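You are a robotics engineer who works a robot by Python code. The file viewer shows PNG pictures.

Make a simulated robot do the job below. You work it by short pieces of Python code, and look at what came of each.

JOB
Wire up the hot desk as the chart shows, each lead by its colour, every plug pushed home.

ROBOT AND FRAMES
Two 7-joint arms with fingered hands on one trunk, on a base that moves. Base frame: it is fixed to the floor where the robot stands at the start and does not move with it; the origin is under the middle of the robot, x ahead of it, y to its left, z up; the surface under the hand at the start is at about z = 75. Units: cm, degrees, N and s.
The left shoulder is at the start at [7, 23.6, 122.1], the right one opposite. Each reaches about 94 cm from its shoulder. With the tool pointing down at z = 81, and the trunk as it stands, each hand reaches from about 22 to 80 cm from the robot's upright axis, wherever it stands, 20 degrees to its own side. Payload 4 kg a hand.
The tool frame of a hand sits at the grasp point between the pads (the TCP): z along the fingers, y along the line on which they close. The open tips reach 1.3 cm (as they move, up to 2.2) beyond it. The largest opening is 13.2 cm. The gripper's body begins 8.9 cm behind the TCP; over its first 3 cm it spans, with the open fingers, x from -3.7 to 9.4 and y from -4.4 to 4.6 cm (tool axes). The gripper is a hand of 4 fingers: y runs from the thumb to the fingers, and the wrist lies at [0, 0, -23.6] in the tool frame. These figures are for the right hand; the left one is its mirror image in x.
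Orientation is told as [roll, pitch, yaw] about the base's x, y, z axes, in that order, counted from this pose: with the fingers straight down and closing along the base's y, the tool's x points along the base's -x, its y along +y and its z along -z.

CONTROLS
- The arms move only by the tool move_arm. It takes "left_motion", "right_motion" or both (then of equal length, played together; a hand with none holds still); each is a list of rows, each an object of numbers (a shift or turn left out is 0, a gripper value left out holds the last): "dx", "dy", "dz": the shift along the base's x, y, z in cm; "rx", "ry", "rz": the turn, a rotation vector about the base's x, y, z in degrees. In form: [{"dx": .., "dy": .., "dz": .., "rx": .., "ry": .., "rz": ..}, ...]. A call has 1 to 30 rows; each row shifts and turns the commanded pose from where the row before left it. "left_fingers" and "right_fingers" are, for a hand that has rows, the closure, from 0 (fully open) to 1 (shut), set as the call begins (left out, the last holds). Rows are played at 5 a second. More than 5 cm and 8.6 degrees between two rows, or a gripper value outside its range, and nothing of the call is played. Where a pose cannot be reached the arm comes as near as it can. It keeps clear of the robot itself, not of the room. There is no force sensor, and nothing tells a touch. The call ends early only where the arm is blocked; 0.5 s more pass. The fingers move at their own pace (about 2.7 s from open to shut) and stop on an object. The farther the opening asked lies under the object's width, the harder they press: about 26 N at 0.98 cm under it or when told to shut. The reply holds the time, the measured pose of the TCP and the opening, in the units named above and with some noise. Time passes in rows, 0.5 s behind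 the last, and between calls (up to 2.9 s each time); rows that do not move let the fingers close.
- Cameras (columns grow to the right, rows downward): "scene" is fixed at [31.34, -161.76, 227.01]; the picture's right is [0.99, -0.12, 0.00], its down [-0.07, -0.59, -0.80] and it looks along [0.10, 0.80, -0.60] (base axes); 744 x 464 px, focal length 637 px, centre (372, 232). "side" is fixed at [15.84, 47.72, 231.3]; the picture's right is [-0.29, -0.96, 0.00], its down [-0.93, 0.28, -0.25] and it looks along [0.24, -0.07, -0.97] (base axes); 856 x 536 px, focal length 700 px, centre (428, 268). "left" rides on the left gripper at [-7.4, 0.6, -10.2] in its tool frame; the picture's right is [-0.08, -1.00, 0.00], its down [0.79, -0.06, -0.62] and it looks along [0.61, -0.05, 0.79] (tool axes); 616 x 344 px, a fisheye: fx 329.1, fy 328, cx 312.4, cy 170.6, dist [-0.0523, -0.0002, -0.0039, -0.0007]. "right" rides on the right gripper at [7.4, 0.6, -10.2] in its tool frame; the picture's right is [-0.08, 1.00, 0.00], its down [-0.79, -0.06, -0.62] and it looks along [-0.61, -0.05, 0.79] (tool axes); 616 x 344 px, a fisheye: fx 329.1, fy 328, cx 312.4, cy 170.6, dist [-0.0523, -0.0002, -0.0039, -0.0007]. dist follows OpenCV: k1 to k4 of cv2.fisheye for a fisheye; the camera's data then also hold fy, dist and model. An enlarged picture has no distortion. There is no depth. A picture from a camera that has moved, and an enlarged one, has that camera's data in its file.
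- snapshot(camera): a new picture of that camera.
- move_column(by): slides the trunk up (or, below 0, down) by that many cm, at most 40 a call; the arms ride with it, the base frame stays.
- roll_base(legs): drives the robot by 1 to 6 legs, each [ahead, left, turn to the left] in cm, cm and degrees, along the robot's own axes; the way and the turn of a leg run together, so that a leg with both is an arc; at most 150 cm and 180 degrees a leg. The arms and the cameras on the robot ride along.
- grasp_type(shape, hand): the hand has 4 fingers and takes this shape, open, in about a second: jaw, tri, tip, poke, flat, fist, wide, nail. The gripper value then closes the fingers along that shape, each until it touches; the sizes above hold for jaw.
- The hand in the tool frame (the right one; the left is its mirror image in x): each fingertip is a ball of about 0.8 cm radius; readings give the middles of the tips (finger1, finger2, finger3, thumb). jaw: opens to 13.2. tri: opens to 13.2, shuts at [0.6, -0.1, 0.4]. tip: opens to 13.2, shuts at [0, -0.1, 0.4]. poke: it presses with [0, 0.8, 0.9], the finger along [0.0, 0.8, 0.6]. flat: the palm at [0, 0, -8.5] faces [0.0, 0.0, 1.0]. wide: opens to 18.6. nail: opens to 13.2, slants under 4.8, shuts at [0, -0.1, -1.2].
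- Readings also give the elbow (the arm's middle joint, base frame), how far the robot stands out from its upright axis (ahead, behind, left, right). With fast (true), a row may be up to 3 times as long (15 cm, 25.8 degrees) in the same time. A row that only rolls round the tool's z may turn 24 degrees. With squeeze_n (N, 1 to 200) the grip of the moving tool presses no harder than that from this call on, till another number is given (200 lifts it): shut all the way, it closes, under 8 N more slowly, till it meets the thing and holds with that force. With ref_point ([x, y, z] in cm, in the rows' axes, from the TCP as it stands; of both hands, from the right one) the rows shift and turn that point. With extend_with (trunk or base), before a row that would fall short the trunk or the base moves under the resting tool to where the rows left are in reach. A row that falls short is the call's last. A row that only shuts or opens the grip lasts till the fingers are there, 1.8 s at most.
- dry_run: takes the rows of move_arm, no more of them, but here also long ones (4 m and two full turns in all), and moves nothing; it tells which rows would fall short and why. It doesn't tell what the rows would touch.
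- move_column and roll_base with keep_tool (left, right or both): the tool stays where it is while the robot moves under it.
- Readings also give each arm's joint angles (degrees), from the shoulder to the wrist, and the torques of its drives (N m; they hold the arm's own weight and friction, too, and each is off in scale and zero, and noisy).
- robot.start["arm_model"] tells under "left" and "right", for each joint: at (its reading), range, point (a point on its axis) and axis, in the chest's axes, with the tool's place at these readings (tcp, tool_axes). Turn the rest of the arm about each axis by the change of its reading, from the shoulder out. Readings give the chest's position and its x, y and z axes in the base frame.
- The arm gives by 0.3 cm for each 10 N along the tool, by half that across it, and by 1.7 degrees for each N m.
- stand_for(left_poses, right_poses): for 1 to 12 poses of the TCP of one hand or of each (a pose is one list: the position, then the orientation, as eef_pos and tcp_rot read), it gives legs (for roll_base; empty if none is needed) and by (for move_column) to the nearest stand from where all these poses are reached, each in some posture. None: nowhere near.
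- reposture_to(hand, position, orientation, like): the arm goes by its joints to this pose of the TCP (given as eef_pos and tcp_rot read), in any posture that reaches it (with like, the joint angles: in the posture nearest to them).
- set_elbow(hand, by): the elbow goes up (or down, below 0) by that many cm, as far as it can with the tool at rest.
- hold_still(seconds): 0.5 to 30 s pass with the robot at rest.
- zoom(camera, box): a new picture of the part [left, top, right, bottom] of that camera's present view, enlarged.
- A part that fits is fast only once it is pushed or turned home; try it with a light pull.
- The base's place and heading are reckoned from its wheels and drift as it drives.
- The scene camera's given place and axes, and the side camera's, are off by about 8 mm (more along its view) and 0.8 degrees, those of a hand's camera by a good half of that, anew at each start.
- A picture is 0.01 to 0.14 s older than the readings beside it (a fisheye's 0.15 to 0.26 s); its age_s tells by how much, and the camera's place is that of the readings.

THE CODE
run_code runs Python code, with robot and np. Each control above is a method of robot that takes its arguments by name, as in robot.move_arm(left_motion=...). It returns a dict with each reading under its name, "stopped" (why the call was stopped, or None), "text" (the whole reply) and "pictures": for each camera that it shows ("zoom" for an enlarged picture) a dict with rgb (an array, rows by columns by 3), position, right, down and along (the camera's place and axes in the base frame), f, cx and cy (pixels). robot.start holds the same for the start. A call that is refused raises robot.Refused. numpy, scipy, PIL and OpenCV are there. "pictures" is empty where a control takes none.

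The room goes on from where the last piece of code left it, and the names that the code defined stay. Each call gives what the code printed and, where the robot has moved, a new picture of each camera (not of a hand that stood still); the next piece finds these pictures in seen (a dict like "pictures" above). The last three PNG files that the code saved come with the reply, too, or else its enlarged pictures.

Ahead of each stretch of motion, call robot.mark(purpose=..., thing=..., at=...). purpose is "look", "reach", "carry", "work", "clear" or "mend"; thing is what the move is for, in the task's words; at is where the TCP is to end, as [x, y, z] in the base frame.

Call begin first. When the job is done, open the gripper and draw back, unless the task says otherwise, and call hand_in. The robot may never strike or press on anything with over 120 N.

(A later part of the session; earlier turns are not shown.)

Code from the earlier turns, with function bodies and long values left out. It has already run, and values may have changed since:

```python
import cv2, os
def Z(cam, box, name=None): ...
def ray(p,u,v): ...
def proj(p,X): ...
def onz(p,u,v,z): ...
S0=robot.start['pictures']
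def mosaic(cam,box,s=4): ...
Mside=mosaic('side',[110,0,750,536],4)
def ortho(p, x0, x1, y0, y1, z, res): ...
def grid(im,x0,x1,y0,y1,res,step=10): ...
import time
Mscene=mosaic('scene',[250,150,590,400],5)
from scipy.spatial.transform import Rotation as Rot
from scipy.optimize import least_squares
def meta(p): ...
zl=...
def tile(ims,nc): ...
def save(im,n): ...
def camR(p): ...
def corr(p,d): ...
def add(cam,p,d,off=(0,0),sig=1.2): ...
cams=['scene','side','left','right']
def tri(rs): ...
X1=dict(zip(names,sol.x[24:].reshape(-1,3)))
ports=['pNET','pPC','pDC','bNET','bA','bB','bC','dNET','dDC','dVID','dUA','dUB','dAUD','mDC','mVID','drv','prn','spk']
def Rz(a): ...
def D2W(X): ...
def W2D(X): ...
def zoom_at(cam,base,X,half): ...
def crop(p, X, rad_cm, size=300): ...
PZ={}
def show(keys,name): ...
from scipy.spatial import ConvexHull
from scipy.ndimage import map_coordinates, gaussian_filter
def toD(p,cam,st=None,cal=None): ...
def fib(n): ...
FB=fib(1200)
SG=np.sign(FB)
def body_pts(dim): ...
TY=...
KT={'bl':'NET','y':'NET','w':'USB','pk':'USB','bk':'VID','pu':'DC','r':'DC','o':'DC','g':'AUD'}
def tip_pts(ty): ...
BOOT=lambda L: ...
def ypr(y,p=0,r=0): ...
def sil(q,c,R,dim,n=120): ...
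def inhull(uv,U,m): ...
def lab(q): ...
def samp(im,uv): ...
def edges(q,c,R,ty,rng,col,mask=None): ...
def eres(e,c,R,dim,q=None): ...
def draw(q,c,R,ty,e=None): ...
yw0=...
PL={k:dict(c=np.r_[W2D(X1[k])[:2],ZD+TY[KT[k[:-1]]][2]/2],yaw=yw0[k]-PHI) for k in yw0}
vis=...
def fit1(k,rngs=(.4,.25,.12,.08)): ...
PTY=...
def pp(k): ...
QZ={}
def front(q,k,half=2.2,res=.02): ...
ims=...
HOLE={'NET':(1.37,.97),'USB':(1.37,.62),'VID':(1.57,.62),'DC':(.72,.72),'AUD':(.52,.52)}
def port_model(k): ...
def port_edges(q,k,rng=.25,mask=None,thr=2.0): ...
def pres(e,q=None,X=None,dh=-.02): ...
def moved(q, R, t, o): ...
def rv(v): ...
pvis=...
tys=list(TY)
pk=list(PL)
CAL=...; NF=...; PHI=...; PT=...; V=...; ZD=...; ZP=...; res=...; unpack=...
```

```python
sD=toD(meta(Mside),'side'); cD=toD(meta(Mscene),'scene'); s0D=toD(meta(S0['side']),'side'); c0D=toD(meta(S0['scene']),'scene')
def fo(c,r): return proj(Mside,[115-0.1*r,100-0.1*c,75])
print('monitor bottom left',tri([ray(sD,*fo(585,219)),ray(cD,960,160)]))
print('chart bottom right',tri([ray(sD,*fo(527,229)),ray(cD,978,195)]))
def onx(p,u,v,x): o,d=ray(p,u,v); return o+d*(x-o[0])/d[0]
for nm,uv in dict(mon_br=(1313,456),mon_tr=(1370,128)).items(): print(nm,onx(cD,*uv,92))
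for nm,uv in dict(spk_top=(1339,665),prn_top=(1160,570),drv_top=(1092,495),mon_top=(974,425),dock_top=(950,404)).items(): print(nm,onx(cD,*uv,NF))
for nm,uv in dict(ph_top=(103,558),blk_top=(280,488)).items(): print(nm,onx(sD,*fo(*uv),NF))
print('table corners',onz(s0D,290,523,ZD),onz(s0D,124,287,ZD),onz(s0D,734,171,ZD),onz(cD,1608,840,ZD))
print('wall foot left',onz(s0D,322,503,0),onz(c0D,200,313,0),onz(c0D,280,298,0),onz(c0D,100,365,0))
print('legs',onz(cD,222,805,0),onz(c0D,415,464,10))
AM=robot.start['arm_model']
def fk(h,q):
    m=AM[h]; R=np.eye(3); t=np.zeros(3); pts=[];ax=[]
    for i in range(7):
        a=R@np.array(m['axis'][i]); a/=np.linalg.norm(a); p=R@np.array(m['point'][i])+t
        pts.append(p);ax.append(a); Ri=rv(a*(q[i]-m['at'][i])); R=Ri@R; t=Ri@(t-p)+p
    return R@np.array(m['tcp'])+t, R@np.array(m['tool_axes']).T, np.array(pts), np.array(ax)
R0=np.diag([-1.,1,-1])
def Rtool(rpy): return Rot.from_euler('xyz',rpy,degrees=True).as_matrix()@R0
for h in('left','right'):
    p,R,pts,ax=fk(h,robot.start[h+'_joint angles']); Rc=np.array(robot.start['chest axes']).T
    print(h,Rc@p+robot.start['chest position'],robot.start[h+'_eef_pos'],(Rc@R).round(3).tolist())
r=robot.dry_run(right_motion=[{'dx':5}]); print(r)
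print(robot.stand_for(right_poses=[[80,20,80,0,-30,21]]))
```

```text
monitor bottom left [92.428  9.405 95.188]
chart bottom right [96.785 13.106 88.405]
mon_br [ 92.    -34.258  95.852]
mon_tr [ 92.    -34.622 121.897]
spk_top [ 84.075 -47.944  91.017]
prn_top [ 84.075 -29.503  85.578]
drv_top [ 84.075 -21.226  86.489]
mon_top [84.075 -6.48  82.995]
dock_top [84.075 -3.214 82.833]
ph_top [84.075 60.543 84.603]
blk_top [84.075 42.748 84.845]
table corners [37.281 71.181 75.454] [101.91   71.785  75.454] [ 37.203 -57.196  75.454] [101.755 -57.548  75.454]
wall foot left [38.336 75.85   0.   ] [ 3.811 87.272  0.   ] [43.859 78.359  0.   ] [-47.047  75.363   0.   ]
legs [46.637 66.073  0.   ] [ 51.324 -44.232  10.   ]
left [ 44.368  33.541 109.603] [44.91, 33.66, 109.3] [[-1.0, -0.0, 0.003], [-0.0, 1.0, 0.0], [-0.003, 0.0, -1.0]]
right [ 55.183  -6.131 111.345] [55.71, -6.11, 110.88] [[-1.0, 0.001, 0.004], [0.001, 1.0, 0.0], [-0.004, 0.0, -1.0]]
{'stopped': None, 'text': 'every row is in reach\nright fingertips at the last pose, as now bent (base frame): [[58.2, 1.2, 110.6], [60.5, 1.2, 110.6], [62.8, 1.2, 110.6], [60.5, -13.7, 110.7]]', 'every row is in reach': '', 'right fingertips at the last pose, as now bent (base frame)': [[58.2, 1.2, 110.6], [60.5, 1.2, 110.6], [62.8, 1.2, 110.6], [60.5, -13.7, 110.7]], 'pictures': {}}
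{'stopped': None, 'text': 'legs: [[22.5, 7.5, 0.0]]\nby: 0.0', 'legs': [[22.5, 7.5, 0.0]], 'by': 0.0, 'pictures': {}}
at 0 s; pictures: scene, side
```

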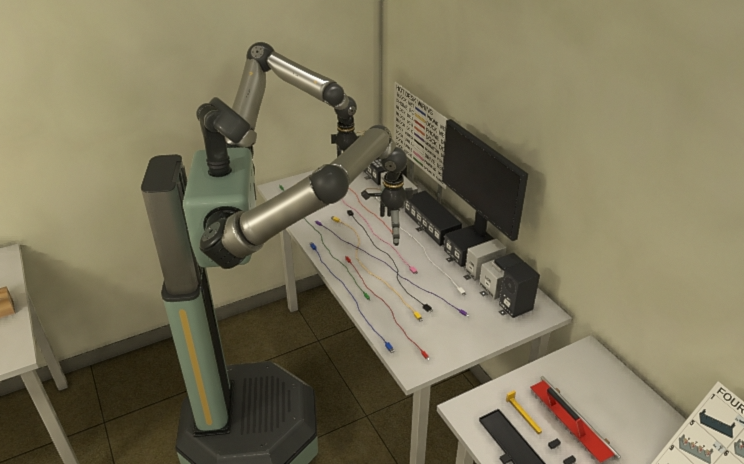

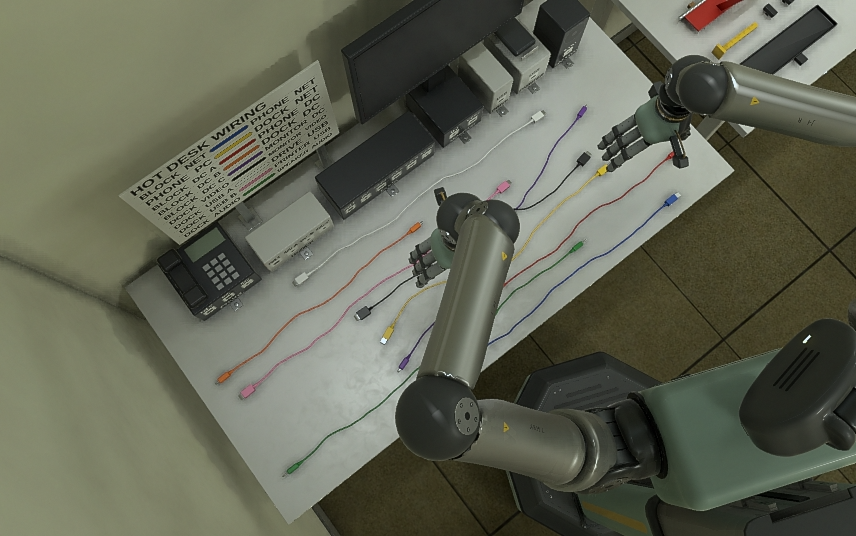

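```python
def toolR(h,psi,th):
    t=np.radians(th); z=np.array([np.sin(t),0,-np.cos(t)]); x=np.array([-np.cos(t),0,-np.sin(t)]); y=np.array([0,1.,0])
    if h=='left': x,y=-x,-y
    return Rz(psi)@np.stack([x,y,z],1)
def skew(a): return np.array([[0,-a[2],a[1]],[a[2],0,-a[0]],[-a[1],a[0],0]])
AMn={h:dict(ax=np.array(AM[h]['axis'])/np.linalg.norm(AM[h]['axis'],axis=1)[:,None],pt=np.array(AM[h]['point']),at=np.array(AM[h]['at']),rg=np.array(AM[h]['range']),tcp=np.array(AM[h]['tcp']),TA=Rot.from_matrix(np.array(AM[h]['tool_axes']).T).as_matrix()) for h in AM}
for h in AMn: AMn[h]['K']=[skew(a) for a in AMn[h]['ax']]; AMn[h]['K2']=[k@k for k in AMn[h]['K']]
I3=np.eye(3)
def fk(h,q):
    m=AMn[h]; R=I3; t=np.zeros(3); pts=np.empty((7,3)); ax=np.empty((7,3)); d=np.radians(np.asarray(q)-m['at']); s=np.sin(d); c=1-np.cos(d)
    for i in range(7):
        pts[i]=R@m['pt'][i]+t; ax[i]=R@m['ax'][i]; R=R@(I3+s[i]*m['K'][i]+c[i]*m['K2'][i]); t=pts[i]-R@m['pt'][i]
    return R@m['tcp']+t,R@m['TA'],pts,ax
def rlog(R): return cv2.Rodrigues(np.ascontiguousarray(R))[0][:,0]
def ik(h,p,R,q,n=60,gain=1.):
    m=AMn[h]; q=np.array(q,float); lo,hi=m['rg'].T
    for it in range(n):
        P,Rr,pts,ax=fk(h,q); e=np.r_[p-P,20*rlog(R@Rr.T)]
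        J=np.r_[np.cross(ax,P-pts).T,20*ax.T]
        g=np.exp(-(q-lo)/10)-np.exp(-(hi-q)/10)
        Ji=J.T@np.linalg.inv(J@J.T+.5*np.eye(6)); dq=np.degrees(Ji@e)+(np.eye(7)-Ji@J)@g*6*gain*(it<n-6)
        dq*=min(1,15/np.abs(dq).max()); q=np.clip(q+dq,lo,hi)
    P,Rr,pts,ax=fk(h,q); err=np.linalg.norm(np.r_[p-P,20*rlog(R@Rr.T)])
    return q,err,np.minimum(q-lo,hi-q).min(),pts
def tochest(st,p,R):
    Rb=Rz(st[2]); return Rb.T@(p-np.array([st[0],st[1],122.1+st[3]])),Rb.T@R
seeds={'left':[[-16.8,139,23.5,118,-62.9,39,55],[100,30,100,80,60,30,-60],[60,30,40,80,0,30,0],[30,60,60,80,0,30,60],[60,60,90,60,0,60,0]],'right':[[126.4,12,-110.5,82.2,-83.7,36.5,65.8],[60,30,-40,80,0,30,0],[30,60,-60,80,0,30,-60],[60,60,-90,60,0,60,0]]}
def best(h,st,p,R):
    pc,Rc=tochest(st,p,R); o=[ik(h,pc,Rc,s,45) for s in seeds[h]]; o.sort(key=lambda a:(a[1]>.3,a[1] if a[1]>.3 else -a[2])); return o[0]
t0=time.time()
for st in ([22,10,0,0],[22,10,0,-10],[28,10,0,0]):
  print('STAND',st)
  for h in('left','right'):
    s=''
    for k in ['pNET','pDC','bNET','bA','bC','dNET','dUA','dAUD','mVID','prn','spk']:
        q,e,m,pts=best(h,st,pp(k)-[1.6,0,0],toolR(h,0,30)); s+=f' {k}:'+(f'{m:.0f}' if e<.3 else f'X{e:.0f}')
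    print(h,s); s=''
    for k in pk:
        q,e,m,pts=best(h,st,PL[k]['c'],toolR(h,PL[k]['yaw'],30)); s+=f' {k}:'+(f'{m:.0f}' if e<.3 else f'X{e:.0f}')
    print(h,s)
print(time.time()-t0)
```

```text
STAND [22, 10, 0, 0]
code14:23: RuntimeWarning: divide by zero encountered in scalar divide
  dq*=min(1,15/np.abs(dq).max()); q=np.clip(q+dq,lo,hi)
left  pNET:27 pDC:22 bNET:16 bA:13 bC:11 dNET:31 dUA:26 dAUD:17 mVID:X10 prn:X48 spk:X64
left  bl2:X24 r2:X43 g2:12 w2:X28 bk2:X11 pu2:X30 pk2:20 y2:X14 y1:X21 pu1:X21 bl1:X12 r1:X26 bk1:X5 w1:3 o1:13 pk1:9 g1:18 o2:17
right  pNET:X42 pDC:X37 bNET:X15 bA:X10 bC:8 dNET:18 dUA:29 dAUD:27 mVID:33 prn:45 spk:46
right  bl2:9 r2:13 g2:X6 w2:9 bk2:8 pu2:19 pk2:X1 y2:4 y1:24 pu1:23 bl1:15 r1:12 bk1:24 w1:X6 o1:X39 pk1:X40 g1:X35 o2:X2
STAND [22, 10, 0, -10]
left  pNET:20 pDC:15 bNET:10 bA:9 bC:10 dNET:10 dUA:13 dAUD:14 mVID:X5 prn:X48 spk:X70
left  bl2:X26 r2:X43 g2:14 w2:X24 bk2:X10 pu2:X32 pk2:16 y2:X13 y1:X13 pu1:X15 bl1:X12 r1:X23 bk1:X10 w1:X13 o1:7 pk1:11 g1:5 o2:X9
right  pNET:X47 pDC:X33 bNET:X19 bA:X9 bC:5 dNET:13 dUA:24 dAUD:26 mVID:28 prn:29 spk:33
right  bl2:X4 r2:14 g2:X16 w2:6 bk2:3 pu2:7 pk2:X2 y2:0 y1:25 pu1:22 bl1:3 r1:X1 bk1:24 w1:2 o1:X44 pk1:X34 g1:X35 o2:X3
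STAND [28, 10, 0, 0]
left  pNET:32 pDC:24 bNET:16 bA:12 bC:20 dNET:26 dUA:24 dAUD:15 mVID:X8 prn:X49 spk:X74
left  bl2:X23 r2:X42 g2:16 w2:X44 bk2:X8 pu2:X31 pk2:18 y2:X12 y1:X22 pu1:X23 bl1:X8 r1:X20 bk1:X6 w1:X1 o1:11 pk1:11 g1:13 o2:X3
right  pNET:X49 pDC:X29 bNET:X15 bA:X4 bC:12 dNET:22 dUA:24 dAUD:26 mVID:30 prn:38 spk:48
right  bl2:6 r2:20 g2:X5 w2:8 bk2:8 pu2:19 pk2:X5 y2:4 y1:24 pu1:22 bl1:12 r1:6 bk1:25 w1:6 o1:X46 pk1:X31 g1:X33 o2:X2
20.494744062423706
at 0 s; pictures: none, as the robot has not moved
```

```python
robot.mark(purpose='reach',thing='white lead',at=list(D2W(PL['w2']['c']).round(1)))
r=robot.grasp_type(shape='tip',hand='right'); print(r['text'])
r=robot.grasp_type(shape='tip',hand='left'); print(r['text'])
LAST=r
```

```text
clock: 0.9
left_eef_pos: [44.93, 33.68, 109.29]
left_tcp_rot: [0.0, 0.1, 0.0]
left_grip_width: 13.17
left_shape: jaw
left_fingertips: [[-2.31, 7.39, 0.57], [-0.01, 7.4, 0.47], [2.31, 7.37, 0.51], [-0.01, -7.61, 0.42]]
left_joint angles: [-16.9, 139.0, 23.5, 117.9, -62.9, 39.1, -124.4]
left_joint torques: [18.1, 7.8, 8.03, -3.98, -0.03, -0.08, 0.0]
left_elbow: [17.7, 45.33, 147.06]
right_eef_pos: [55.73, -6.08, 110.92]
right_tcp_rot: [-0.1, 0.1, 0.0]
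right_grip_width: 13.21
right_shape: tip
right_fingertips: [[2.23, 10.07, -1.08], [-0.02, 7.37, 0.52], [-2.28, 10.1, -1.06], [-0.01, -7.62, 0.38]]
right_joint angles: [126.4, 11.8, -110.6, 82.0, -83.8, 36.7, 65.6]
right_joint torques: [20.08, 2.75, 5.92, -5.9, 0.03, -0.05, -0.14]
right_elbow: [35.34, -27.53, 141.74]
trunk travel left (down, up): [-70.0, 24.0]
robot x, y, heading: [0.2, -0.12, -0.0]
stands out: [61.0, 28.8, 53.9, 35.3]
chest position: [0.32, 0.19, 122.13]
chest axes: [[1.0, 0.0, -0.0033], [0.0, 1.0, -0.0011], [0.0033, 0.0011, 1.0]]
clock: 1.8
left_eef_pos: [44.93, 33.68, 109.3]
left_tcp_rot: [0.0, 0.1, 0.0]
left_grip_width: 13.18
left_shape: tip
left_fingertips: [[-2.34, 9.89, -0.87], [-0.01, 7.4, 0.47], [2.26, 9.96, -0.87], [0.0, -7.64, 0.29]]
left_joint angles: [-16.9, 139.0, 23.5, 117.9, -62.9, 39.1, -124.4]
left_joint torques: [17.23, 8.03, 8.1, -4.21, -0.09, -0.04, 0.02]
left_elbow: [17.7, 45.33, 147.06]
right_eef_pos: [55.73, -6.08, 110.91]
right_tcp_rot: [-0.1, 0.1, 0.0]
right_grip_width: 13.2
right_shape: tip
right_fingertips: [[2.28, 10.11, -1.22], [-0.02, 7.37, 0.52], [-2.3, 10.13, -1.17], [-0.01, -7.62, 0.38]]
right_joint angles: [126.4, 11.8, -110.6, 82.0, -83.8, 36.7, 65.6]
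right_joint torques: [20.09, 2.42, 5.81, -5.8, -0.01, -0.03, -0.13]
right_elbow: [35.34, -27.53, 141.74]
trunk travel left (down, up): [-70.0, 24.0]
robot x, y, heading: [0.2, -0.12, -0.0]
stands out: [61.0, 28.8, 53.9, 35.3]
chest position: [0.32, 0.19, 122.13]
chest axes: [[1.0, 0.0, -0.0033], [0.0, 1.0, -0.0011], [0.0033, 0.0011, 1.0]]
at 2 s; pictures: scene, side
```

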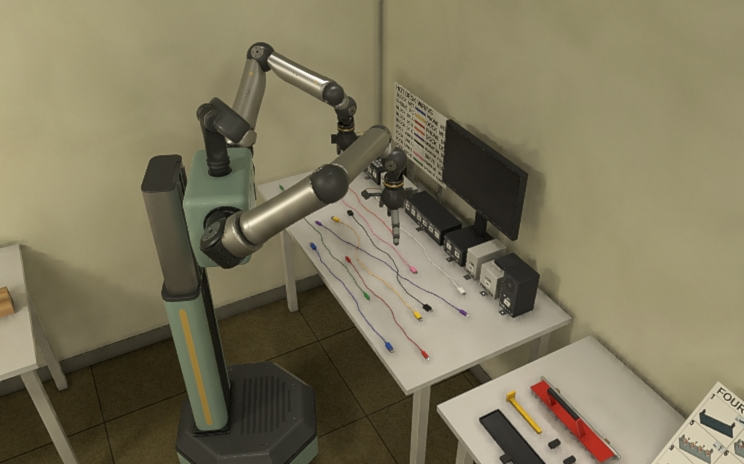

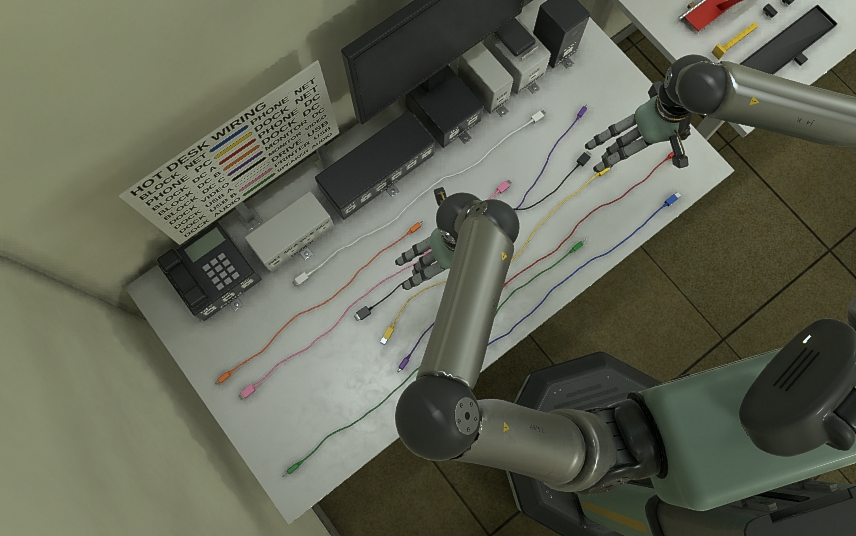

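```python
qq=[126.4,12,-110.5,82.2,-83.7,36.5,65.8]
for h in('left','right'): p,R,pts,ax=fk(h,qq); print(h,p,R.round(2).tolist(),pts[3])
def fkN(h,Q):
    m=AMn[h]; n=len(Q); R=np.tile(I3,(n,1,1)); t=np.zeros((n,3)); pts=np.empty((n,7,3)); ax=np.empty((n,7,3)); d=np.radians(Q-m['at']); s=np.sin(d); c=1-np.cos(d)
    for i in range(7):
        pts[:,i]=R@m['pt'][i]+t; ax[:,i]=R@m['ax'][i]; R=R@(I3+s[:,i,None,None]*m['K'][i]+c[:,i,None,None]*m['K2'][i]); t=pts[:,i]-R@m['pt'][i]
    return R@m['tcp']+t,R@m['TA'],pts,ax
def ikN(h,p,R,Q,n=40,gain=6.,fin=4):
    lo,hi=AMn[h]['rg'].T; Q=Q.copy()
    for it in range(n+1):
        P,Rr,pts,ax=fkN(h,Q); e=np.c_[p-P,20*Rot.from_matrix(R@Rr.transpose(0,2,1)).as_rotvec()]
        if it==n: break
        J=np.concatenate([np.cross(ax,P[:,None]-pts),20*ax],2).transpose(0,2,1); Jt=J.transpose(0,2,1)
        g=np.exp(-(Q-lo)/12)-np.exp(-(hi-Q)/12)
        Ji=Jt@np.linalg.inv(J@Jt+.5*np.eye(6)); dq=np.degrees((Ji@e[...,None])[...,0])
        if it<n-fin: dq+=((np.eye(7)-Ji@J)@g[...,None])[...,0]*gain
        dq*=np.minimum(1,15/(1e-9+np.abs(dq).max(1)))[:,None]; Q=np.clip(Q+dq,lo,hi)
    return Q,np.linalg.norm(e,axis=1),np.minimum(Q-lo,hi-Q).min(1),pts
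JOB=[('w1','dUA'),('w2','drv'),('o1','bB'),('o2','dDC'),('pk1','dUB'),('pk2','prn'),('bk1','dVID'),('bk2','mVID'),('pu1','bC'),('pu2','mDC'),('y2','dNET'),('y1','pPC'),('r2','bA'),('r1','pDC'),('g1','dAUD'),('g2','spk'),('bl2','bNET'),('bl1','pNET')]
rng=np.random.default_rng(0)
st=[25,10,0,0]
for h,ks in(('right',['dUA','spk']),('left',['dUA','pNET'])):
  for k in ks:
    lo,hi=AMn[h]['rg'].T; Q=rng.uniform(lo,hi,(200,7)); pc,Rc=tochest(st,pp(k)-[2,0,0],toolR(h,0,32))
    Q,e,m,pts=ikN(h,pc,Rc,Q,150,10); ok=e<.1; u={}
    for q,mm,pt in zip(Q[ok],m[ok],pts[ok]): u.setdefault(tuple(np.round(q/40)),(q.round(0),round(mm),pt[3].round(0)))
    print(h,k)
    for v in sorted(u.values(),key=lambda a:-a[1])[:8]: print('  ',v)
```

```text
left [ 54.899   6.064 -10.597] [[1.0, 0.0, 0.01], [0.0, -1.0, 0.0], [0.01, -0.0, -1.0]] [35.01  27.743 19.827]
right [ 54.898  -6.31  -10.611] [[-1.0, 0.0, 0.01], [0.0, 1.0, 0.0], [-0.01, 0.0, -1.0]] [ 35.014 -28.052  19.76 ]
right dUA
   (array([ 22.,  10., -52., 101.,  37., -87., -74.]), 28, array([ 22., -27., -31.]))
   (array([ 21.,  11., -44., 103.,  -7., -87., -39.]), 28, array([ 21., -28., -31.]))
   (array([ 22.,  10., -38., 101., -36., -87., -15.]), 28, array([ 22., -28., -31.]))
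   (array([ 22.,  10., -40., 102., -28., -87., -21.]), 28, array([ 22., -28., -31.]))
   (array([ 23.,   7., -55.,  99.,  57., -87., -92.]), 27, array([ 22., -25., -31.]))
   (array([  88.,   12., -115.,   98.,  -62.,  -37.,   84.]), 22, array([ 41., -28.,  -3.]))
right spk
   (array([ 72.,  80., -98.,  90., -32.,  -8.,   6.]), 49, array([ 15., -57.,  -3.]))
   (array([ 44.,  79., -64.,  89., -38., -10.,   2.]), 46, array([ 14., -57.,  -6.]))
   (array([  75.,   80., -102.,   90.,  -32.,   -7.,    7.]), 45, array([ 15., -57.,  -3.]))
   (array([ 21.,  74., -34.,  88., -44., -14.,  -5.]), 40, array([ 13., -57.,  -9.]))
   (array([ 14.,  71., -22.,  87., -48., -17.,  -8.]), 36, array([ 13., -56., -12.]))
   (array([ 12.,  69., -18.,  87., -50., -18., -10.]), 34, array([ 12., -56., -12.]))
   (array([  8.,  63.,  -7.,  86., -55., -22., -15.]), 29, array([ 12., -54., -15.]))
   (array([  7.,  59.,  -1.,  85., -59., -26., -19.]), 25, array([ 12., -53., -17.]))
left dUA
   (array([ 26.,   7., -57.,  97.,  27., -88., -60.]), 27, array([ 24.,  25., -30.]))
   (array([ 27.,   7., -46.,  96., -33., -88., -11.]), 27, array([ 24.,  25., -30.]))
   (array([ 26.,   8., -50.,  98., -10., -88., -30.]), 27, array([ 24.,  26., -30.]))
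   (array([ 26.,   7., -56.,  97.,  24., -88., -57.]), 27, array([ 24.,  25., -30.]))
   (array([  87.,    4., -115.,   92.,  -64.,  -35.,   87.]), 20, array([41., 23., -3.]))
   (array([ 27.,   1., -60.,  91.,  64., -86., -94.]), 20, array([ 24.,  21., -30.]))
left pNET
   (array([ 55.,  78., -78.,  96., -36., -16.,   9.]), 48, array([15., 57., -5.]))
   (array([ 71.,  78., -97.,  97., -33., -15.,  11.]), 47, array([16., 57., -4.]))
   (array([  75.,   78., -102.,   97.,  -32.,  -15.,   12.]), 45, array([16., 57., -3.]))
   (array([ 40.,  77., -59.,  96., -40., -18.,   6.]), 44, array([15., 57., -7.]))
   (array([ 23.,  73., -38.,  95., -45., -20.,   1.]), 39, array([ 14.,  56., -10.]))
   (array([ 13.,  68., -21.,  95., -50., -24.,  -4.]), 34, array([ 13.,  55., -13.]))
   (array([  9.,  63., -12.,  94., -54., -27.,  -7.]), 30, array([ 12.,  54., -15.]))
   (array([ 95.,  -0., 125.,  94.,  57., -29.,  87.]), 22, array([41., 26.,  1.]))
at 2 s; pictures: none, as the robot has not moved
```

```python
import itertools
TH=32
def boxd(P,lo,hi): return np.linalg.norm(np.maximum(np.maximum(np.array(lo)-P,P-np.array(hi)),0),axis=-1)
def clear(pts,tcp,ST):
    S,E,Wr=pts[:,1],pts[:,3],pts[:,5]
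    P=np.stack([S*.3+E*.7,E,E*.66+Wr*.34,E*.33+Wr*.67,Wr,Wr*.5+tcp*.5],1)
    d=np.minimum(boxd(P,[-22,-14,-18],[13,14,14]),boxd(P,[-8,-9,14],[12,9,42])).min(1)-6.5
    Pw=P+np.c_[ST[:,0],ST[:,1],122.1+ST[:,3]][:,None]
    d=np.minimum(d,(75-Pw[...,1]).min(1)-8); d=np.minimum(d,(Pw[:,:5,2]-ZD).min(1)-10); d=np.minimum(d,(92-Pw[...,0]).min(1)-8)
    return d
def pathposes(h,k,port,th,n=12):
    a=pp(port)-[2,0,0]; b=PL[k]['c']+[0,0,.5]; out=[(a,toolR(h,0,th))]
    for s in np.linspace(0,1,n): out.append(((a-[4,0,0])*(1-s)+(b+[0,0,5])*s+[0,0,5*np.sin(np.pi*s)],toolR(h,PL[k]['yaw']*s,th)))
    out.append((b,toolR(h,PL[k]['yaw'],th))); return out
STS=np.array([[n,t,0,c] for n in(15,22,29) for t in(-15,-5,5,15,25,34) for c in(-4,8,20)],float)
SE=np.array([[72,80,-98,90,-32,-8,6],[88,12,-115,98,-62,-37,84],[21,11,-44,103,-7,-87,-39],[90,40,-100,80,-50,30,60],[100,50,-110,80,40,-30,-40]],float)
def evaluate(h,k,port,STS,th=TH):
    ST=np.repeat(STS,len(SE),0); Q=np.tile(SE,(len(STS),1)); off=np.c_[ST[:,0],ST[:,1],122.1+ST[:,3]]; sc=np.full(len(Q),99.)
    for i,(p,R) in enumerate(pathposes(h,k,port,th)):
        Q,e,m,pts=ikN(h,p-off,R,Q,40 if i==0 else 7,10,3)
        sc=np.minimum(sc,np.where(e<.5,np.minimum(m,4*clear(pts,p-off,ST)),-e-1))
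    return sc.reshape(len(STS),-1)
t0=time.time(); EV={}
for k,port in JOB:
    for h in('left','right'): EV[k,h]=evaluate(h,k,port,STS)
print(time.time()-t0)
print(' '*20+' '.join(f'{k:>4}' for k,_ in JOB))
for i,st in enumerate(STS):
    s=''
    for k,_ in JOB:
        a,b=EV[k,'left'][i].max(),EV[k,'right'][i].max(); s+=(f' {"L" if a>b else "R"}{max(a,b):<3.0f}' if max(a,b)>3 else '  .  ')
    print(f'{str(st.astype(int)):20}'+s)
```

```text
27.69954752922058
                      w1   w2   o1   o2  pk1  pk2  bk1  bk2  pu1  pu2   y2   y1   r2   r1   g1   g2  bl2  bl1
[ 15 -15   0  -4]    L9   L17  L14  L33  L12   .   L4   L22   .   L17  L23   .   L6    .   L4    .   L5    .  
[ 15 -15   0   8]    L22  L10   .   L33  L32   .   L15  L31  L4   L11  L30   .   L6    .   L28   .   L18   .  
[ 15 -15   0  20]     .    .    .   L25   .    .   L33  L22  L20  R9   L23   .    .    .   L33   .    .    .  
[15 -5  0 -4]        L7    .   L12  L33  L8    .   L5   L15   .   R8   L16   .    .    .   L4    .    .    .  
[15 -5  0  8]        L21  R9   L33  L33  L25   .   L7   L15   .   R14  L14   .    .    .   L23   .   L4    .  
[15 -5  0 20]         .    .    .   L33  L9    .   L25  R18  L11  R29   .    .    .    .   L28   .    .    .  
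[15  5  0 -4]        L5   R4   L7   L27  L7   R4   R13  R6    .   R8    .    .    .    .    .    .    .    .  
[15  5  0  8]        L15  R13  L27  L33  L18   .   R8   R8    .   R21   .    .    .    .   L15   .    .    .  
[15  5  0 20]         .    .    .   L31  L18  R15  L18  R26  L6   R33   .   L4    .    .   L7   R3    .    .  
[15 15  0 -4]        L3   R4   L6   L22  L4    .   R23  R4   R11  R9    .    .    .    .    .    .    .    .  
[15 15  0  8]        L12  R19  L18  L33  L10   .   R27  R17  R9   R29  R8    .    .    .   L3    .    .    .  
[15 15  0 20]         .    .   L33  L21   .   R21  R15  R33   .   R33  R9    .    .    .    .    .    .    .  
[15 25  0 -4]        R21  R11  L6   L17   .    .   R28   .   R20  R14   .    .    .    .    .    .    .    .  
[15 25  0  8]        R6   R28  L11  L17   .   R7   R33  R25  R26  R33  R17   .   R12   .    .    .   R3    .  
[15 25  0 20]         .    .   L27   .    .    .   R33  R33  R16  R23  R29   .    .    .    .    .    .    .  
[15 34  0 -4]        R22  R20  L6   R5   R9    .   R29  R7   R17  R21  R3    .   R5   R7   R10   .    .    .  
[15 34  0  8]        R22  R22   .   R5    .    .   R33  R32  R28  R33  R25   .   R25  R5   R12   .   R18   .  
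[15 34  0 20]         .    .   L13  R25   .    .   R33  R33  R31   .   R33   .   R16   .   R6    .    .    .  
[ 22 -15   0  -4]    L8   L14  L17  L26  L8   L4    .   L18   .   L19  L10   .   L4    .    .    .    .    .  
[ 22 -15   0   8]    L22  L23  L25  L33  L30  L6   L14  L28  L7   L18  L22   .   L7    .   L20   .   L8    .  
[ 22 -15   0  20]    L22  R16   .   L33   .    .   L31  L28  L22  R21  L27   .    .    .   L33   .   L11   .  
[22 -5  0 -4]        L7   R5   L8   L23  L4    .   L4   L14   .   R7   L16   .    .    .    .    .    .    .  
[22 -5  0  8]        L15  L3   L32  L33  L24   .   L5   L19   .   R11  L16   .    .    .   L13   .   L3    .  
[22 -5  0 20]        L22  R22  L4   L33  L33  R8   L22  R15  L11  R28  L10  L7    .    .   L33   .    .    .  
[22  5  0 -4]        L6   R5   L5   L22   .    .   R14   .    .   R6    .    .    .    .    .    .    .    .  
[22  5  0  8]        L9   R6   L24  L33  L15   .   R14  R7    .   R19   .    .    .    .   L10   .    .    .  
[22  5  0 20]        L22  R26  L33  L33  L28  R10  L15  R23  L7   R33   .    .    .    .   L21  R4    .    .  
[22 15  0 -4]        R12  R4   L4   L18   .    .   R19   .   R11  R6    .    .    .    .    .    .    .    .  
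[22 15  0  8]        L4   R13  L15  L29  L7    .   R28  R17  R15  R27  R7    .    .    .    .    .    .    .  
[22 15  0 20]        L18  R29  L33  L33  L10  R14  R23  R33  R7   R33  R22   .    .    .    .    .    .    .  
[22 25  0 -4]        R22  R3   L5   L14   .    .   R19   .   R12  R10   .    .    .    .    .    .    .    .  
[22 25  0  8]        R22  R21  L6   L23   .   R5   R30  R26  R24  R33  R17   .   R14   .    .   R11  R6    .  
[22 25  0 20]         .   R29  L16  L16   .   R22  R33  R33  R26  R33  R33   .   R10   .    .    .    .    .  
[22 34  0 -4]        R22  R9   R5   L6   R13   .   R16  R5   R5   R19   .    .   R4    .   R5    .    .    .  
[22 34  0  8]        R22  R28   .   L9   R10  R12  R27  R27  R18  R33  R23  R3   R17  R12  R11   .   R9    .  
[22 34  0 20]        R21   .    .   R17   .    .   R33  R33  R33  R24  R33   .   R27   .   R3    .   R19   .  
[ 29 -15   0  -4]    L5   L12  L16  L14   .    .    .   L15   .   L16   .    .    .    .    .    .    .    .  
[ 29 -15   0   8]    L20  L14  L32  L25  L22  L10  L15  L18  L10  L21  L12   .   L6    .   L10   .    .    .  
[ 29 -15   0  20]    L22  L21   .   L33  L33  L4   L32  L30  L21  R17  L30   .    .   L4   L28   .   L9    .  
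[29 -5  0 -4]        L5    .   L4   L10   .    .    .   L11   .   R5   L4    .    .    .    .    .    .    .  
[29 -5  0  8]        L12  L10  L28  L22  L18   .   L6   L14   .   R8   L17   .    .    .   L4    .    .    .  
[29 -5  0 20]        L22  R15  L33  L33  L33  R6   L22  L15  L16  R25  L11  L7    .    .   L25   .    .   L9  
[29  5  0 -4]        L6   R4    .   L11   .    .   R13   .    .    .    .    .    .    .    .    .    .    .  
[29  5  0  8]        L4    .   L22  L23  L14   .   R14  R7    .   R18   .    .    .    .    .    .    .    .  
[29  5  0 20]        L21  R20  L33  L33  L31  R7   L13  R23  L8   R33  R10   .    .    .   L21  R6    .    .  
[29 15  0 -4]        R16   .    .   L15   .    .   R15   .   R7    .    .    .    .    .    .    .    .    .  
[29 15  0  8]        R14  R10  L14  L19  L4    .   R21  R13  R14  R20  R5    .    .    .    .    .    .    .  
[29 15  0 20]        L16  R28  L31  L33  L17  R10  R26  R32  R15  R33  R21   .    .    .    .   R14   .    .  
[29 25  0 -4]        R15   .    .   L12   .    .   R7    .    .   R8    .    .    .    .    .    .    .    .  
[29 25  0  8]        R22  R13   .   L14   .   R4   R20  R20  R15  R27  R10   .   R5    .    .   R5    .    .  
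[29 25  0 20]        R21  R29  L7   L23   .   R19  R33  R33  R26  R33  R31   .   R17   .    .    .   R9    .  
[29 34  0 -4]        R13   .   R7    .   R7    .   R3   R9    .   R20   .    .    .    .    .    .    .    .  
[29 34  0  8]        R22  R14  R5   L11  R13  R12  R16  R29  R9   R33  R12  R7   R8   R5   R9    .    .    .  
[29 34  0 20]        R22  R29   .   R13  R5   R8   R33  R33  R28  R33  R31   .   R27  R11   .    .   R21   .
at 2 s; pictures: none, as the robot has not moved
```

```python
TH=28
xs=np.arange(14,71,8); ys=np.arange(40,-71,-10)
SE=np.array([[72,80,-98,90,-32,-8,6],[88,12,-115,98,-62,-37,84],[126,12,-110,82,-60,36,65],[90,40,-100,80,-50,30,60],[30,70,-40,90,-40,-10,0],[60,100,-60,110,-50,30,-60],[40,20,-60,80,-40,-60,0]],float)
for col in(10,22):
  print('COL',col); blocks=[]
  for yaw,z in((90,ZD+1.4),(0,ZP+.5),(-90,ZD+1.4)):
    G=np.array([[x,y,z-122.1-col] for x in xs[::-1] for y in ys]); P=np.repeat(G,len(SE),0); Q=np.tile(SE,(len(G),1))
    Q,e,m,pts=ikN('right',P,toolR('right',yaw,TH),Q,70,10)
    ST=np.tile([0,0,0,col],(len(P),1)).astype(float)
    sc=np.where(e<.3,np.minimum(np.minimum(m,4*clear(pts,P,ST)),88-np.abs(Q[:,5])),-1).reshape(len(xs),len(ys),-1).max(2)
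    blocks.append([''.join(f'{v:4.0f}' if v>0 else '   .' for v in row) for row in sc])
  print('   '+' | '.join([''.join(f'{y:4d}' for y in ys)]*3))
  for i,x in enumerate(xs[::-1]): print(f'{x:3d}'+' | '.join(b[i] for b in blocks))
```

```text
COL 10
     40  30  20  10   0 -10 -20 -30 -40 -50 -60 -70 |   40  30  20  10   0 -10 -20 -30 -40 -50 -60 -70 |   40  30  20  10   0 -10 -20 -30 -40 -50 -60 -70
 70   .   .   .   .   .   .   .   .   .   .   .   . |    .   .   .   7  26  39  42  46  49  44   8   . |    .   .   .   .   .   .   .   .   .   .   .   .
 62   .   .   .  13  30  38  36  30   7   .   .   . |    .   .   .  19  31  38  42  47  51  51  50   . |    .   .   .   .   .   .   3  13  20  27  23   .
 54   .   .  10  30  43  43  42  40  35  15   .   . |    .   .   8  22  27  34  41  41  46  56  57  46 |    .   .   .   .   .   3   7  11  14  19  25  29
 46   .   .  21  37  44  44  44  43  40  35  11   . |    .   .  10  14  19  27  29  29  34  43  58  56 |    .   .   .   .   .   2   5   9  12  18  25  33
 38   .   9  26  41  42  38  40  45  43  39  32   . |    .   .   4   7  11  16  18  18  24  34  48  57 |    .   .   .   .   .   .   .   .  10  17  27  36
 30   .  11  29  40  32  28  29  35  45  45  39   6 |    .   .   .   .   2   2  12  11  17  28  42  50 |    .   .   .   .   .   .   .   .   7  17  32  42
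 22   .   7  28  33  24  19  20  26  37  49  46  19 |    .   .   .   .   .  14   8   9  14  25  40  49 |    .   .   .   .   .   .   .   .   .  23  35  49
 14   .   1  24  27  18  14  15  21  32  47  45  24 |    .   .   .   .   6  14   8   9  15  26  41  40 |    .   .   .   .   .   .   3   .   2  21  30  43
COL 22
     40  30  20  10   0 -10 -20 -30 -40 -50 -60 -70 |   40  30  20  10   0 -10 -20 -30 -40 -50 -60 -70 |   40  30  20  10   0 -10 -20 -30 -40 -50 -60 -70
 70   .   .   .   .   .   .   .   .   .   .   .   . |    .   .   .   .   .  27  38  37  25   .   .   . |    .   .   .   .   .   .   .   .   .   .   .   .
 62   .   .   .   .   .   .   .   .   .   .   .   . |    .   .   .   5  27  41  51  60  57  44   .   . |    .   .   .   .   .   .   .   .   .   .   .   .
 54   .   .   .  10  30  41  39  31   .   .   .   . |    .   .   .  18  34  41  46  54  62  62  45   . |    .   .   .   .   .   8  15  28  31  28   8   .
 46   .   .   6  28  43  46  45  43  39   .   .   . |    .   .   0  22  31  33  38  48  54  62  62  32 |    .   .   .   .   1  17  11  16  23  31  39  21
 38   .   .  19  36  49  49  49  49  47  37   .   . |    .   .   .  20  22  24  33  39  45  54  62  48 |    .   .   .   .   .   3   6  12  22  33  42  45
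 30   .   .  21  40  49  49  49  49  49  49  22   . |    .   .   .  11  15  25  34  34  39  49  62  57 |    .   .   .   .   .   .   0   8  21  37  47  49
 22   .   .  19  41  46  42  43  49  49  49  36   . |    .   .   .   8  17  24  32  32  37  46  58  59 |    .   .   .   .   .   .   .   2  24  36  47  49
 14   .   .  23  44  41  37  38  44  49  49  40   . |    .   .   .   .  18  24  28  32  37  44  46  46 |    .   .   .   .   .   .   .   1  20  31  44  49
at 2 s; pictures: none, as the robot has not moved
```

```python
from scipy.interpolate import RegularGridInterpolator as RGI
TH=30; COL=18
xs=np.arange(6,79,8.); ys=np.arange(-76,37,8.); yws=np.array([-130,-110,-90,-70,-50,-25,0,25,50,70,90,110,130.])
SE=np.array([[72,80,-98,90,-32,-8,6],[88,12,-115,98,-62,-37,84],[126,12,-110,82,-60,36,65],[90,40,-100,80,-50,30,60],[60,100,-60,110,-50,30,-60]],float)
t0=time.time(); MAP={}
for nm,z,yy in(('g',ZD+1.4,yws),('p',ZP+.5,np.array([-40,-20,0,20,40.]))):
    M=[]
    for yaw in yy:
        G=np.array([[x,y,z-122.1-COL] for x in xs for y in ys]); P=np.repeat(G,len(SE),0); Q=np.tile(SE,(len(G),1)); Q[:,6]-=yaw*.8
        Q,e,m,pts=ikN('right',P,toolR('right',yaw,TH),np.clip(Q,-160,160),70,10)
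        ST=np.tile([0,0,0,COL],(len(P),1)).astype(float)
        M.append(np.where(e<.3,np.minimum(np.minimum(np.minimum(m,4*clear(pts,P,ST)),88-np.abs(Q[:,5])),Q[:,3]-12),-3*e).reshape(len(xs),len(ys),-1).max(2))
    MAP[nm]=RGI((yy,xs,ys),np.array(M),bounds_error=False,fill_value=-50)
print(time.time()-t0)
def marg(nm,h,ST,p,yaw):
    d=p[:2]-ST[:,:2]; a=np.radians(ST[:,2]); x=d[:,0]*np.cos(a)+d[:,1]*np.sin(a); y=-d[:,0]*np.sin(a)+d[:,1]*np.cos(a); w=yaw-ST[:,2]
    s=1 if h=='right' else -1
    return MAP[nm](np.c_[s*w,x,s*y])
STS=np.array([[n,t,a] for n in(18,22,26,30) for t in range(-18,35,4) for a in(-30,-20,-10,0,10,20,30) if np.hypot(42-n,66-t)>37 and np.hypot(42-n,-52-t)>37],float)
allowed={'w1':['right'],'w2':['left']}
def both(k,port,h,c=None,yaw=None):
    return np.minimum(marg('g',h,STS,PL[k]['c'] if c is None else c,PL[k]['yaw'] if yaw is None else yaw),marg('p',h,STS,pp(port)-[2,0,0],0))
for k,port in JOB+[('r1','bA'),('bl1','bNET')]:
    s=f'{k:4}{port:5}'
    for h in allowed.get(k,['left','right']):
        m=both(k,port,h); i=m.argmax(); s+=f' | {h} {m[i]:.0f} {STS[i]} n>15:{(m>15).sum()}'
    print(s)
SC=np.array([np.max([both(k,port,h) for h in allowed.get(k,['left','right'])],0) for k,port in JOB])
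use=[i for i,(k,_) in enumerate(JOB) if k not in('r2','bl2')]
rng=np.random.default_rng(1)
for ns in(3,4):
    bs=None
    for tr in range(30):
        sel=list(rng.integers(len(STS),size=ns))
        for it in range(4*ns):
            j=it%ns; oth=SC[use][:,[s for a,s in enumerate(sel) if a!=j]].max(1); cost=np.exp(-np.maximum(SC[use],oth[:,None])/6).sum(0); sel[j]=cost.argmin()
        if bs is None or cost.min()<bs[0]: bs=(cost.min(),list(sel))
    print(ns,bs[0])
    for i in bs[1]: print(STS[i],' '.join(f"{k}:{h[0].upper()}{both(k,port,h)[i]:.0f}" for k,port in JOB for h in allowed.get(k,['left','right']) if both(k,port,h)[i]>6))
```

```text
27.841190814971924
w1  dUA   | right 46 [18. 34. 30.] n>15:70
w2  drv   | left 39 [ 18. -18. -30.] n>15:52
o1  bB    | left 45 [ 26.   2. -20.] n>15:178 | right 33 [22. 34. 30.] n>15:7
o2  dDC   | left 47 [ 18.  -6. -20.] n>15:263 | right 16 [18. 34.  0.] n>15:1
pk1 dUB   | left 42 [ 18.   2. -20.] n>15:126 | right 41 [22. 34. 30.] n>15:17
pk2 prn   | left 35 [ 18. -18. -30.] n>15:27 | right 21 [22. 30. 10.] n>15:19
bk1 dVID  | left 40 [ 18. -18. -30.] n>15:98 | right 47 [18. 30. 10.] n>15:168
bk2 mVID  | left 43 [ 18. -18. -20.] n>15:94 | right 46 [22. 34. 10.] n>15:185
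pu1 bC    | left 25 [ 26. -18. -10.] n>15:22 | right 44 [18. 34. 10.] n>15:115
pu2 mDC   | left 44 [ 18. -18. -30.] n>15:43 | right 46 [30. 26. 10.] n>15:237
y2  dNET  | left 47 [ 22. -18. -20.] n>15:82 | right 44 [22. 34. 10.] n>15:111
y1  pPC   | left 12 [ 30. -14. -10.] n>15:0 | right 35 [22. 34. 30.] n>15:13
r2  bA    | left 33 [ 26. -18. -30.] n>15:16 | right 23 [30. 22. 10.] n>15:8
r1  pDC   | left -6 [ 22. -10.  20.] n>15:0 | right 36 [18. 34. 30.] n>15:25
g1  dAUD  | left 44 [ 18.  -6. -10.] n>15:79 | right 37 [18. 34. 30.] n>15:14
g2  spk   | left 25 [ 26. -18. -30.] n>15:5 | right 14 [30. 26.  0.] n>15:0
bl2 bNET  | left 32 [ 26. -18. -20.] n>15:29 | right 26 [22. 30. 10.] n>15:6
bl1 pNET  | left -2 [ 30. -14.   0.] n>15:0 | right 25 [22. 34. 30.] n>15:4
r1  bA    | left -1 [ 18. -18.  10.] n>15:0 | right 41 [18. 34. 20.] n>15:69
bl1 bNET  | left 7 [ 18. -18. -10.] n>15:0 | right 32 [18. 34. 30.] n>15:52
3 0.056581182845051044
[22. 34. 30.] w1:R45 o1:R33 o2:R10 pk1:R41 bk1:R42 pu1:R33 y1:R35 r1:R34 g1:R34 bl1:R25
[ 26. -18. -30.] w2:L31 o2:L42 pk2:L31 bk1:L38 bk2:L33 pu2:L34 y2:L42 r2:L33 g2:L25
[ 18. -18. -30.] w2:L39 o2:L46 pk2:L35 bk1:L40 bk2:L42 pu2:L44 y2:L45 g2:L18
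4 0.052284562374639784
[ 18. -18. -30.] w2:L39 o2:L46 pk2:L35 bk1:L40 bk2:L42 pu2:L44 y2:L45 g2:L18
[18. 34. 30.] w1:R46 o1:R29 o2:R13 pk1:R39 bk1:R45 pu1:R36 y1:R31 r1:R36 g1:R37 bl1:R23
[22. 34. 30.] w1:R45 o1:R33 o2:R10 pk1:R41 bk1:R42 pu1:R33 y1:R35 r1:R34 g1:R34 bl1:R25
[ 26. -18. -30.] w2:L31 o2:L42 pk2:L31 bk1:L38 bk2:L33 pu2:L34 y2:L42 r2:L33 g2:L25
at 2 s; pictures: none, as the robot has not moved
```

```python
import heapq
pre={'w2':[],'w1':[],'o1':['w1'],'o2':['w1'],'pk1':['o1','o2'],'pk2':['pk1','w2'],'bk1':['pk1'],'bk2':['pk2'],'pu1':['bk1'],'pu2':['bk2','bk1'],'y2':['pu2','pu1'],'y1':['y2'],'r2':['y2'],'r1':['r2','y1'],'g1':['r1'],'g2':['g1'],'bl2':['g1'],'bl1':['bl2']}
allowed={'w1':['right'],'w2':['left'],'o2':['left']}
HM={(k,h):both(k,port,h) for k,port in JOB for h in allowed.get(k,['left','right'])}
SCd={k:np.max([HM[k,h] for h in allowed.get(k,['left','right'])],0) for k,_ in JOB}
def plan(thr,start=np.array([0,0,-21.4]),done0=()):
    pq=[(0,0,frozenset(done0),-1,[])]; seen_={}; c=0; cl={}
    while pq:
        cost,_,done,si,hist=heapq.heappop(pq)
        if len(done)==18: return cost,hist
        if (done,si) in seen_: continue
        seen_[done,si]=1; s0=start if si<0 else STS[si]
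        if done not in cl:
            o=[]
            for j in range(len(STS)):
                d=set(done); new=[]; ch=True
                while ch:
                    ch=False
                    for k,_ in JOB:
                        if k not in d and all(a in d for a in pre[k]) and SCd[k][j]>=thr: d.add(k); new.append(k); ch=True
                if new: o.append((j,frozenset(d),new))
            cl[done]=o
        for j,d,new in cl[done]:
            if (d,j) in seen_: continue
            c+=1; heapq.heappush(pq,(cost+40+np.linalg.norm((STS[j]-s0)*[1,1,.6]),c,d,j,hist+[(j,new)]))
for thr in(12,18,24):
    o=plan(thr); print('thr',thr,o and o[0])
    if o:
        for j,new in o[1]: print('  ',STS[j],' '.join(f"{k}:{h[0].upper()}{HM[k,h][j]:.0f}" for k in new for h in allowed.get(k,['left','right']) if HM[k,h][j]>=thr))
```

```text
thr 12 374.1678590890632
   [26. 10. 20.] w1:R14 o1:L25 o2:L18
   [ 26.  -6. -10.] w2:L14 pk1:L39 bk1:L16
   [22. 22. 10.] pk2:R14 bk2:R40 pu1:R33 pu2:R45 y2:R36 r2:R21
   [26. 30. 20.] y1:R18 r1:R25 g1:R12
   [30. 26.  0.] g2:R14 bl2:R13
   [30. 26. 30.] bl1:R13
thr 18 486.89189202481236
   [22. 14. 20.] w1:R21 o1:L18
   [ 18.  -6. -10.] o2:L45 pk1:L28 bk1:L18
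   [ 18. -14. -20.] w2:L33 pk2:L20 bk2:L42 pu1:L18 pu2:L32 y2:L46 r2:L20
   [22. 34. 20.] y1:R23 r1:R31 g1:R25
   [22. 30. 10.] bl2:R26
   [26. 30. 30.] bl1:R20
   [ 26. -18. -30.] g2:L25
thr 24 538.497850424137
   [30. 18. 10.] w1:R25 o2:L24
   [30. 30. 30.] o1:R26 pk1:R35 bk1:R33 pu1:R28
   [ 22. -18. -20.] w2:L38 pk2:L31 bk2:L39 pu2:L40 y2:L47 r2:L26
   [22. 30. 30.] y1:R27 r1:R34 g1:R28
   [22. 30. 10.] bl2:R26
   [22. 34. 30.] bl1:R25
   [ 26. -18. -30.] g2:L25
at 2 s; pictures: none, as the robot has not moved
```

```python
for it in range(2):
    QV={(k,c):crop(toD(QZ[k,c],c),pp(k),2.4,240) for c in pvis for k in pvis[c]}
    V={(k,cam):crop(toD(PZ[k][cam],cam),PL[k]['c'],3.2,380) for k in vis for cam in vis[k].split() if cam in PZ[k]}
    PE={kc:port_edges(QV[kc],kc[0],.12) for kc in QV}
    BE={kc:edges(V[kc],PL[kc[0]]['c'],ypr(PL[kc[0]]['yaw']),KT[kc[0][:-1]],.1,kc[0][:-1]) for kc in V}
    CN={c:toD(S0[c],c) for c in cams}
    def res2(x):
        pt=unpack(x)[5]; t=[pt[k] for k in ports]; d=-np.diff(t)
        return np.r_[res(x),(d[[0,1]]-5)*100,(d[[3,4,5,7,8,9,10,11]]-4.4)*300,(d[13]-5.6)*100]
    x0=np.r_[np.concatenate([CAL[c] for c in cams]),NF,ZP,ZD,0,[PT[k] for k in ports],np.concatenate([TY[t][:4] for t in tys]),np.concatenate([np.r_[PL[k]['c'][:2],PL[k]['yaw']] for k in pk])]
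    s=least_squares(res2,x0,loss='soft_l1',f_scale=.4,max_nfev=20,x_scale='jac')
    CAL,NF,ZP,ZD,dphi,PT,dm,pl=unpack(s.x); PHI+=dphi
    for t in tys: TY[t][:4]=list(dm[t])
    for k in pk: PL[k]=dict(c=np.r_[pl[k][:2],ZD+TY[KT[k[:-1]]][2]/2],yaw=pl[k][2])
    print(it,s.cost,np.median(np.abs(s.fun)),PHI,NF,ZP,ZD)
print(CAL); print({t:np.round(TY[t],3) for t in tys}); print({k:float(round(v,3)) for k,v in PT.items()})
for k in pk: print(k,PL[k]['c'],round(PL[k]['yaw'],1))
```

```text
0 54.37473250119923 0.06624059008275414 21.460136627394384 84.31433011081442 79.33202369612154 75.14309096240135
1 54.72755080092771 0.06680713406186557 21.45959480913886 84.31392515418777 79.32888582725063 75.14152705718763
{'scene': array([ 0.151,  0.69 , -1.091,  0.077, -0.208,  0.095]), 'side': array([ 0.006, -0.092,  0.135, -0.16 , -0.126, -0.193]), 'left': array([-0.546, -0.109,  0.364,  0.161, -0.219,  0.08 ]), 'right': array([-0.143,  0.128, -1.029,  0.408, -0.275, -0.12 ])}
{'NET': array([2.767, 1.47 , 1.272, 0.143, 1.2  , 1.17 , 0.8  ]), 'USB': array([2.794, 1.688, 1.111, 0.184, 0.9  , 1.2  , 0.45 ]), 'VID': array([2.789, 2.092, 1.182, 0.177, 0.9  , 1.4  , 0.45 ]), 'DC': array([2.751, 1.149, 1.172, 0.284, 0.95 , 0.55 , 0.55 ]), 'AUD': array([2.722, 1.042, 1.062, 0.273, 1.4  , 0.35 , 0.35 ])}
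{'pNET': 59.244, 'pPC': 54.245, 'pDC': 49.247, 'bNET': 41.346, 'bA': 36.946, 'bB': 32.545, 'bC': 28.145, 'dNET': 20.752, 'dDC': 16.352, 'dVID': 11.953, 'dUA': 7.554, 'dUB': 3.154, 'dAUD': -1.245, 'mDC': -9.437, 'mVID': -15.036, 'drv': -23.729, 'prn': -33.718, 'spk': -44.712}
bl2 [ 41.085 -40.274  75.777] -89.8
r2 [ 49.387 -48.707  75.727] -90.0
g2 [ 46.041 -15.692  75.673] -89.9
w2 [ 76.685 -29.283  75.697] -91.7
bk2 [ 61.48  -30.846  75.732] -80.0
pu2 [ 71.035 -38.68   75.727] -72.9
pk2 [ 67.801 -11.271  75.697] -88.0
y2 [ 56.511 -32.616  75.777] -91.6
y1 [56.713 31.086 75.777] 112.7
pu1 [49.245 32.388 75.727] 107.2
bl1 [41.091 19.083 75.777] 90.0
r1 [49.388  5.651 75.727] 90.1
bk1 [63.811 32.65  75.732] 86.8
w1 [78.885 39.054 75.697] 88.6
o1 [71.16  65.548 75.727] 91.6
pk1 [65.411 63.048 75.697] 91.9
g1 [46.03  64.685 75.673] 90.0
o2 [72.612 11.18  75.727] -88.4
at 2 s; pictures: none, as the robot has not moved
```

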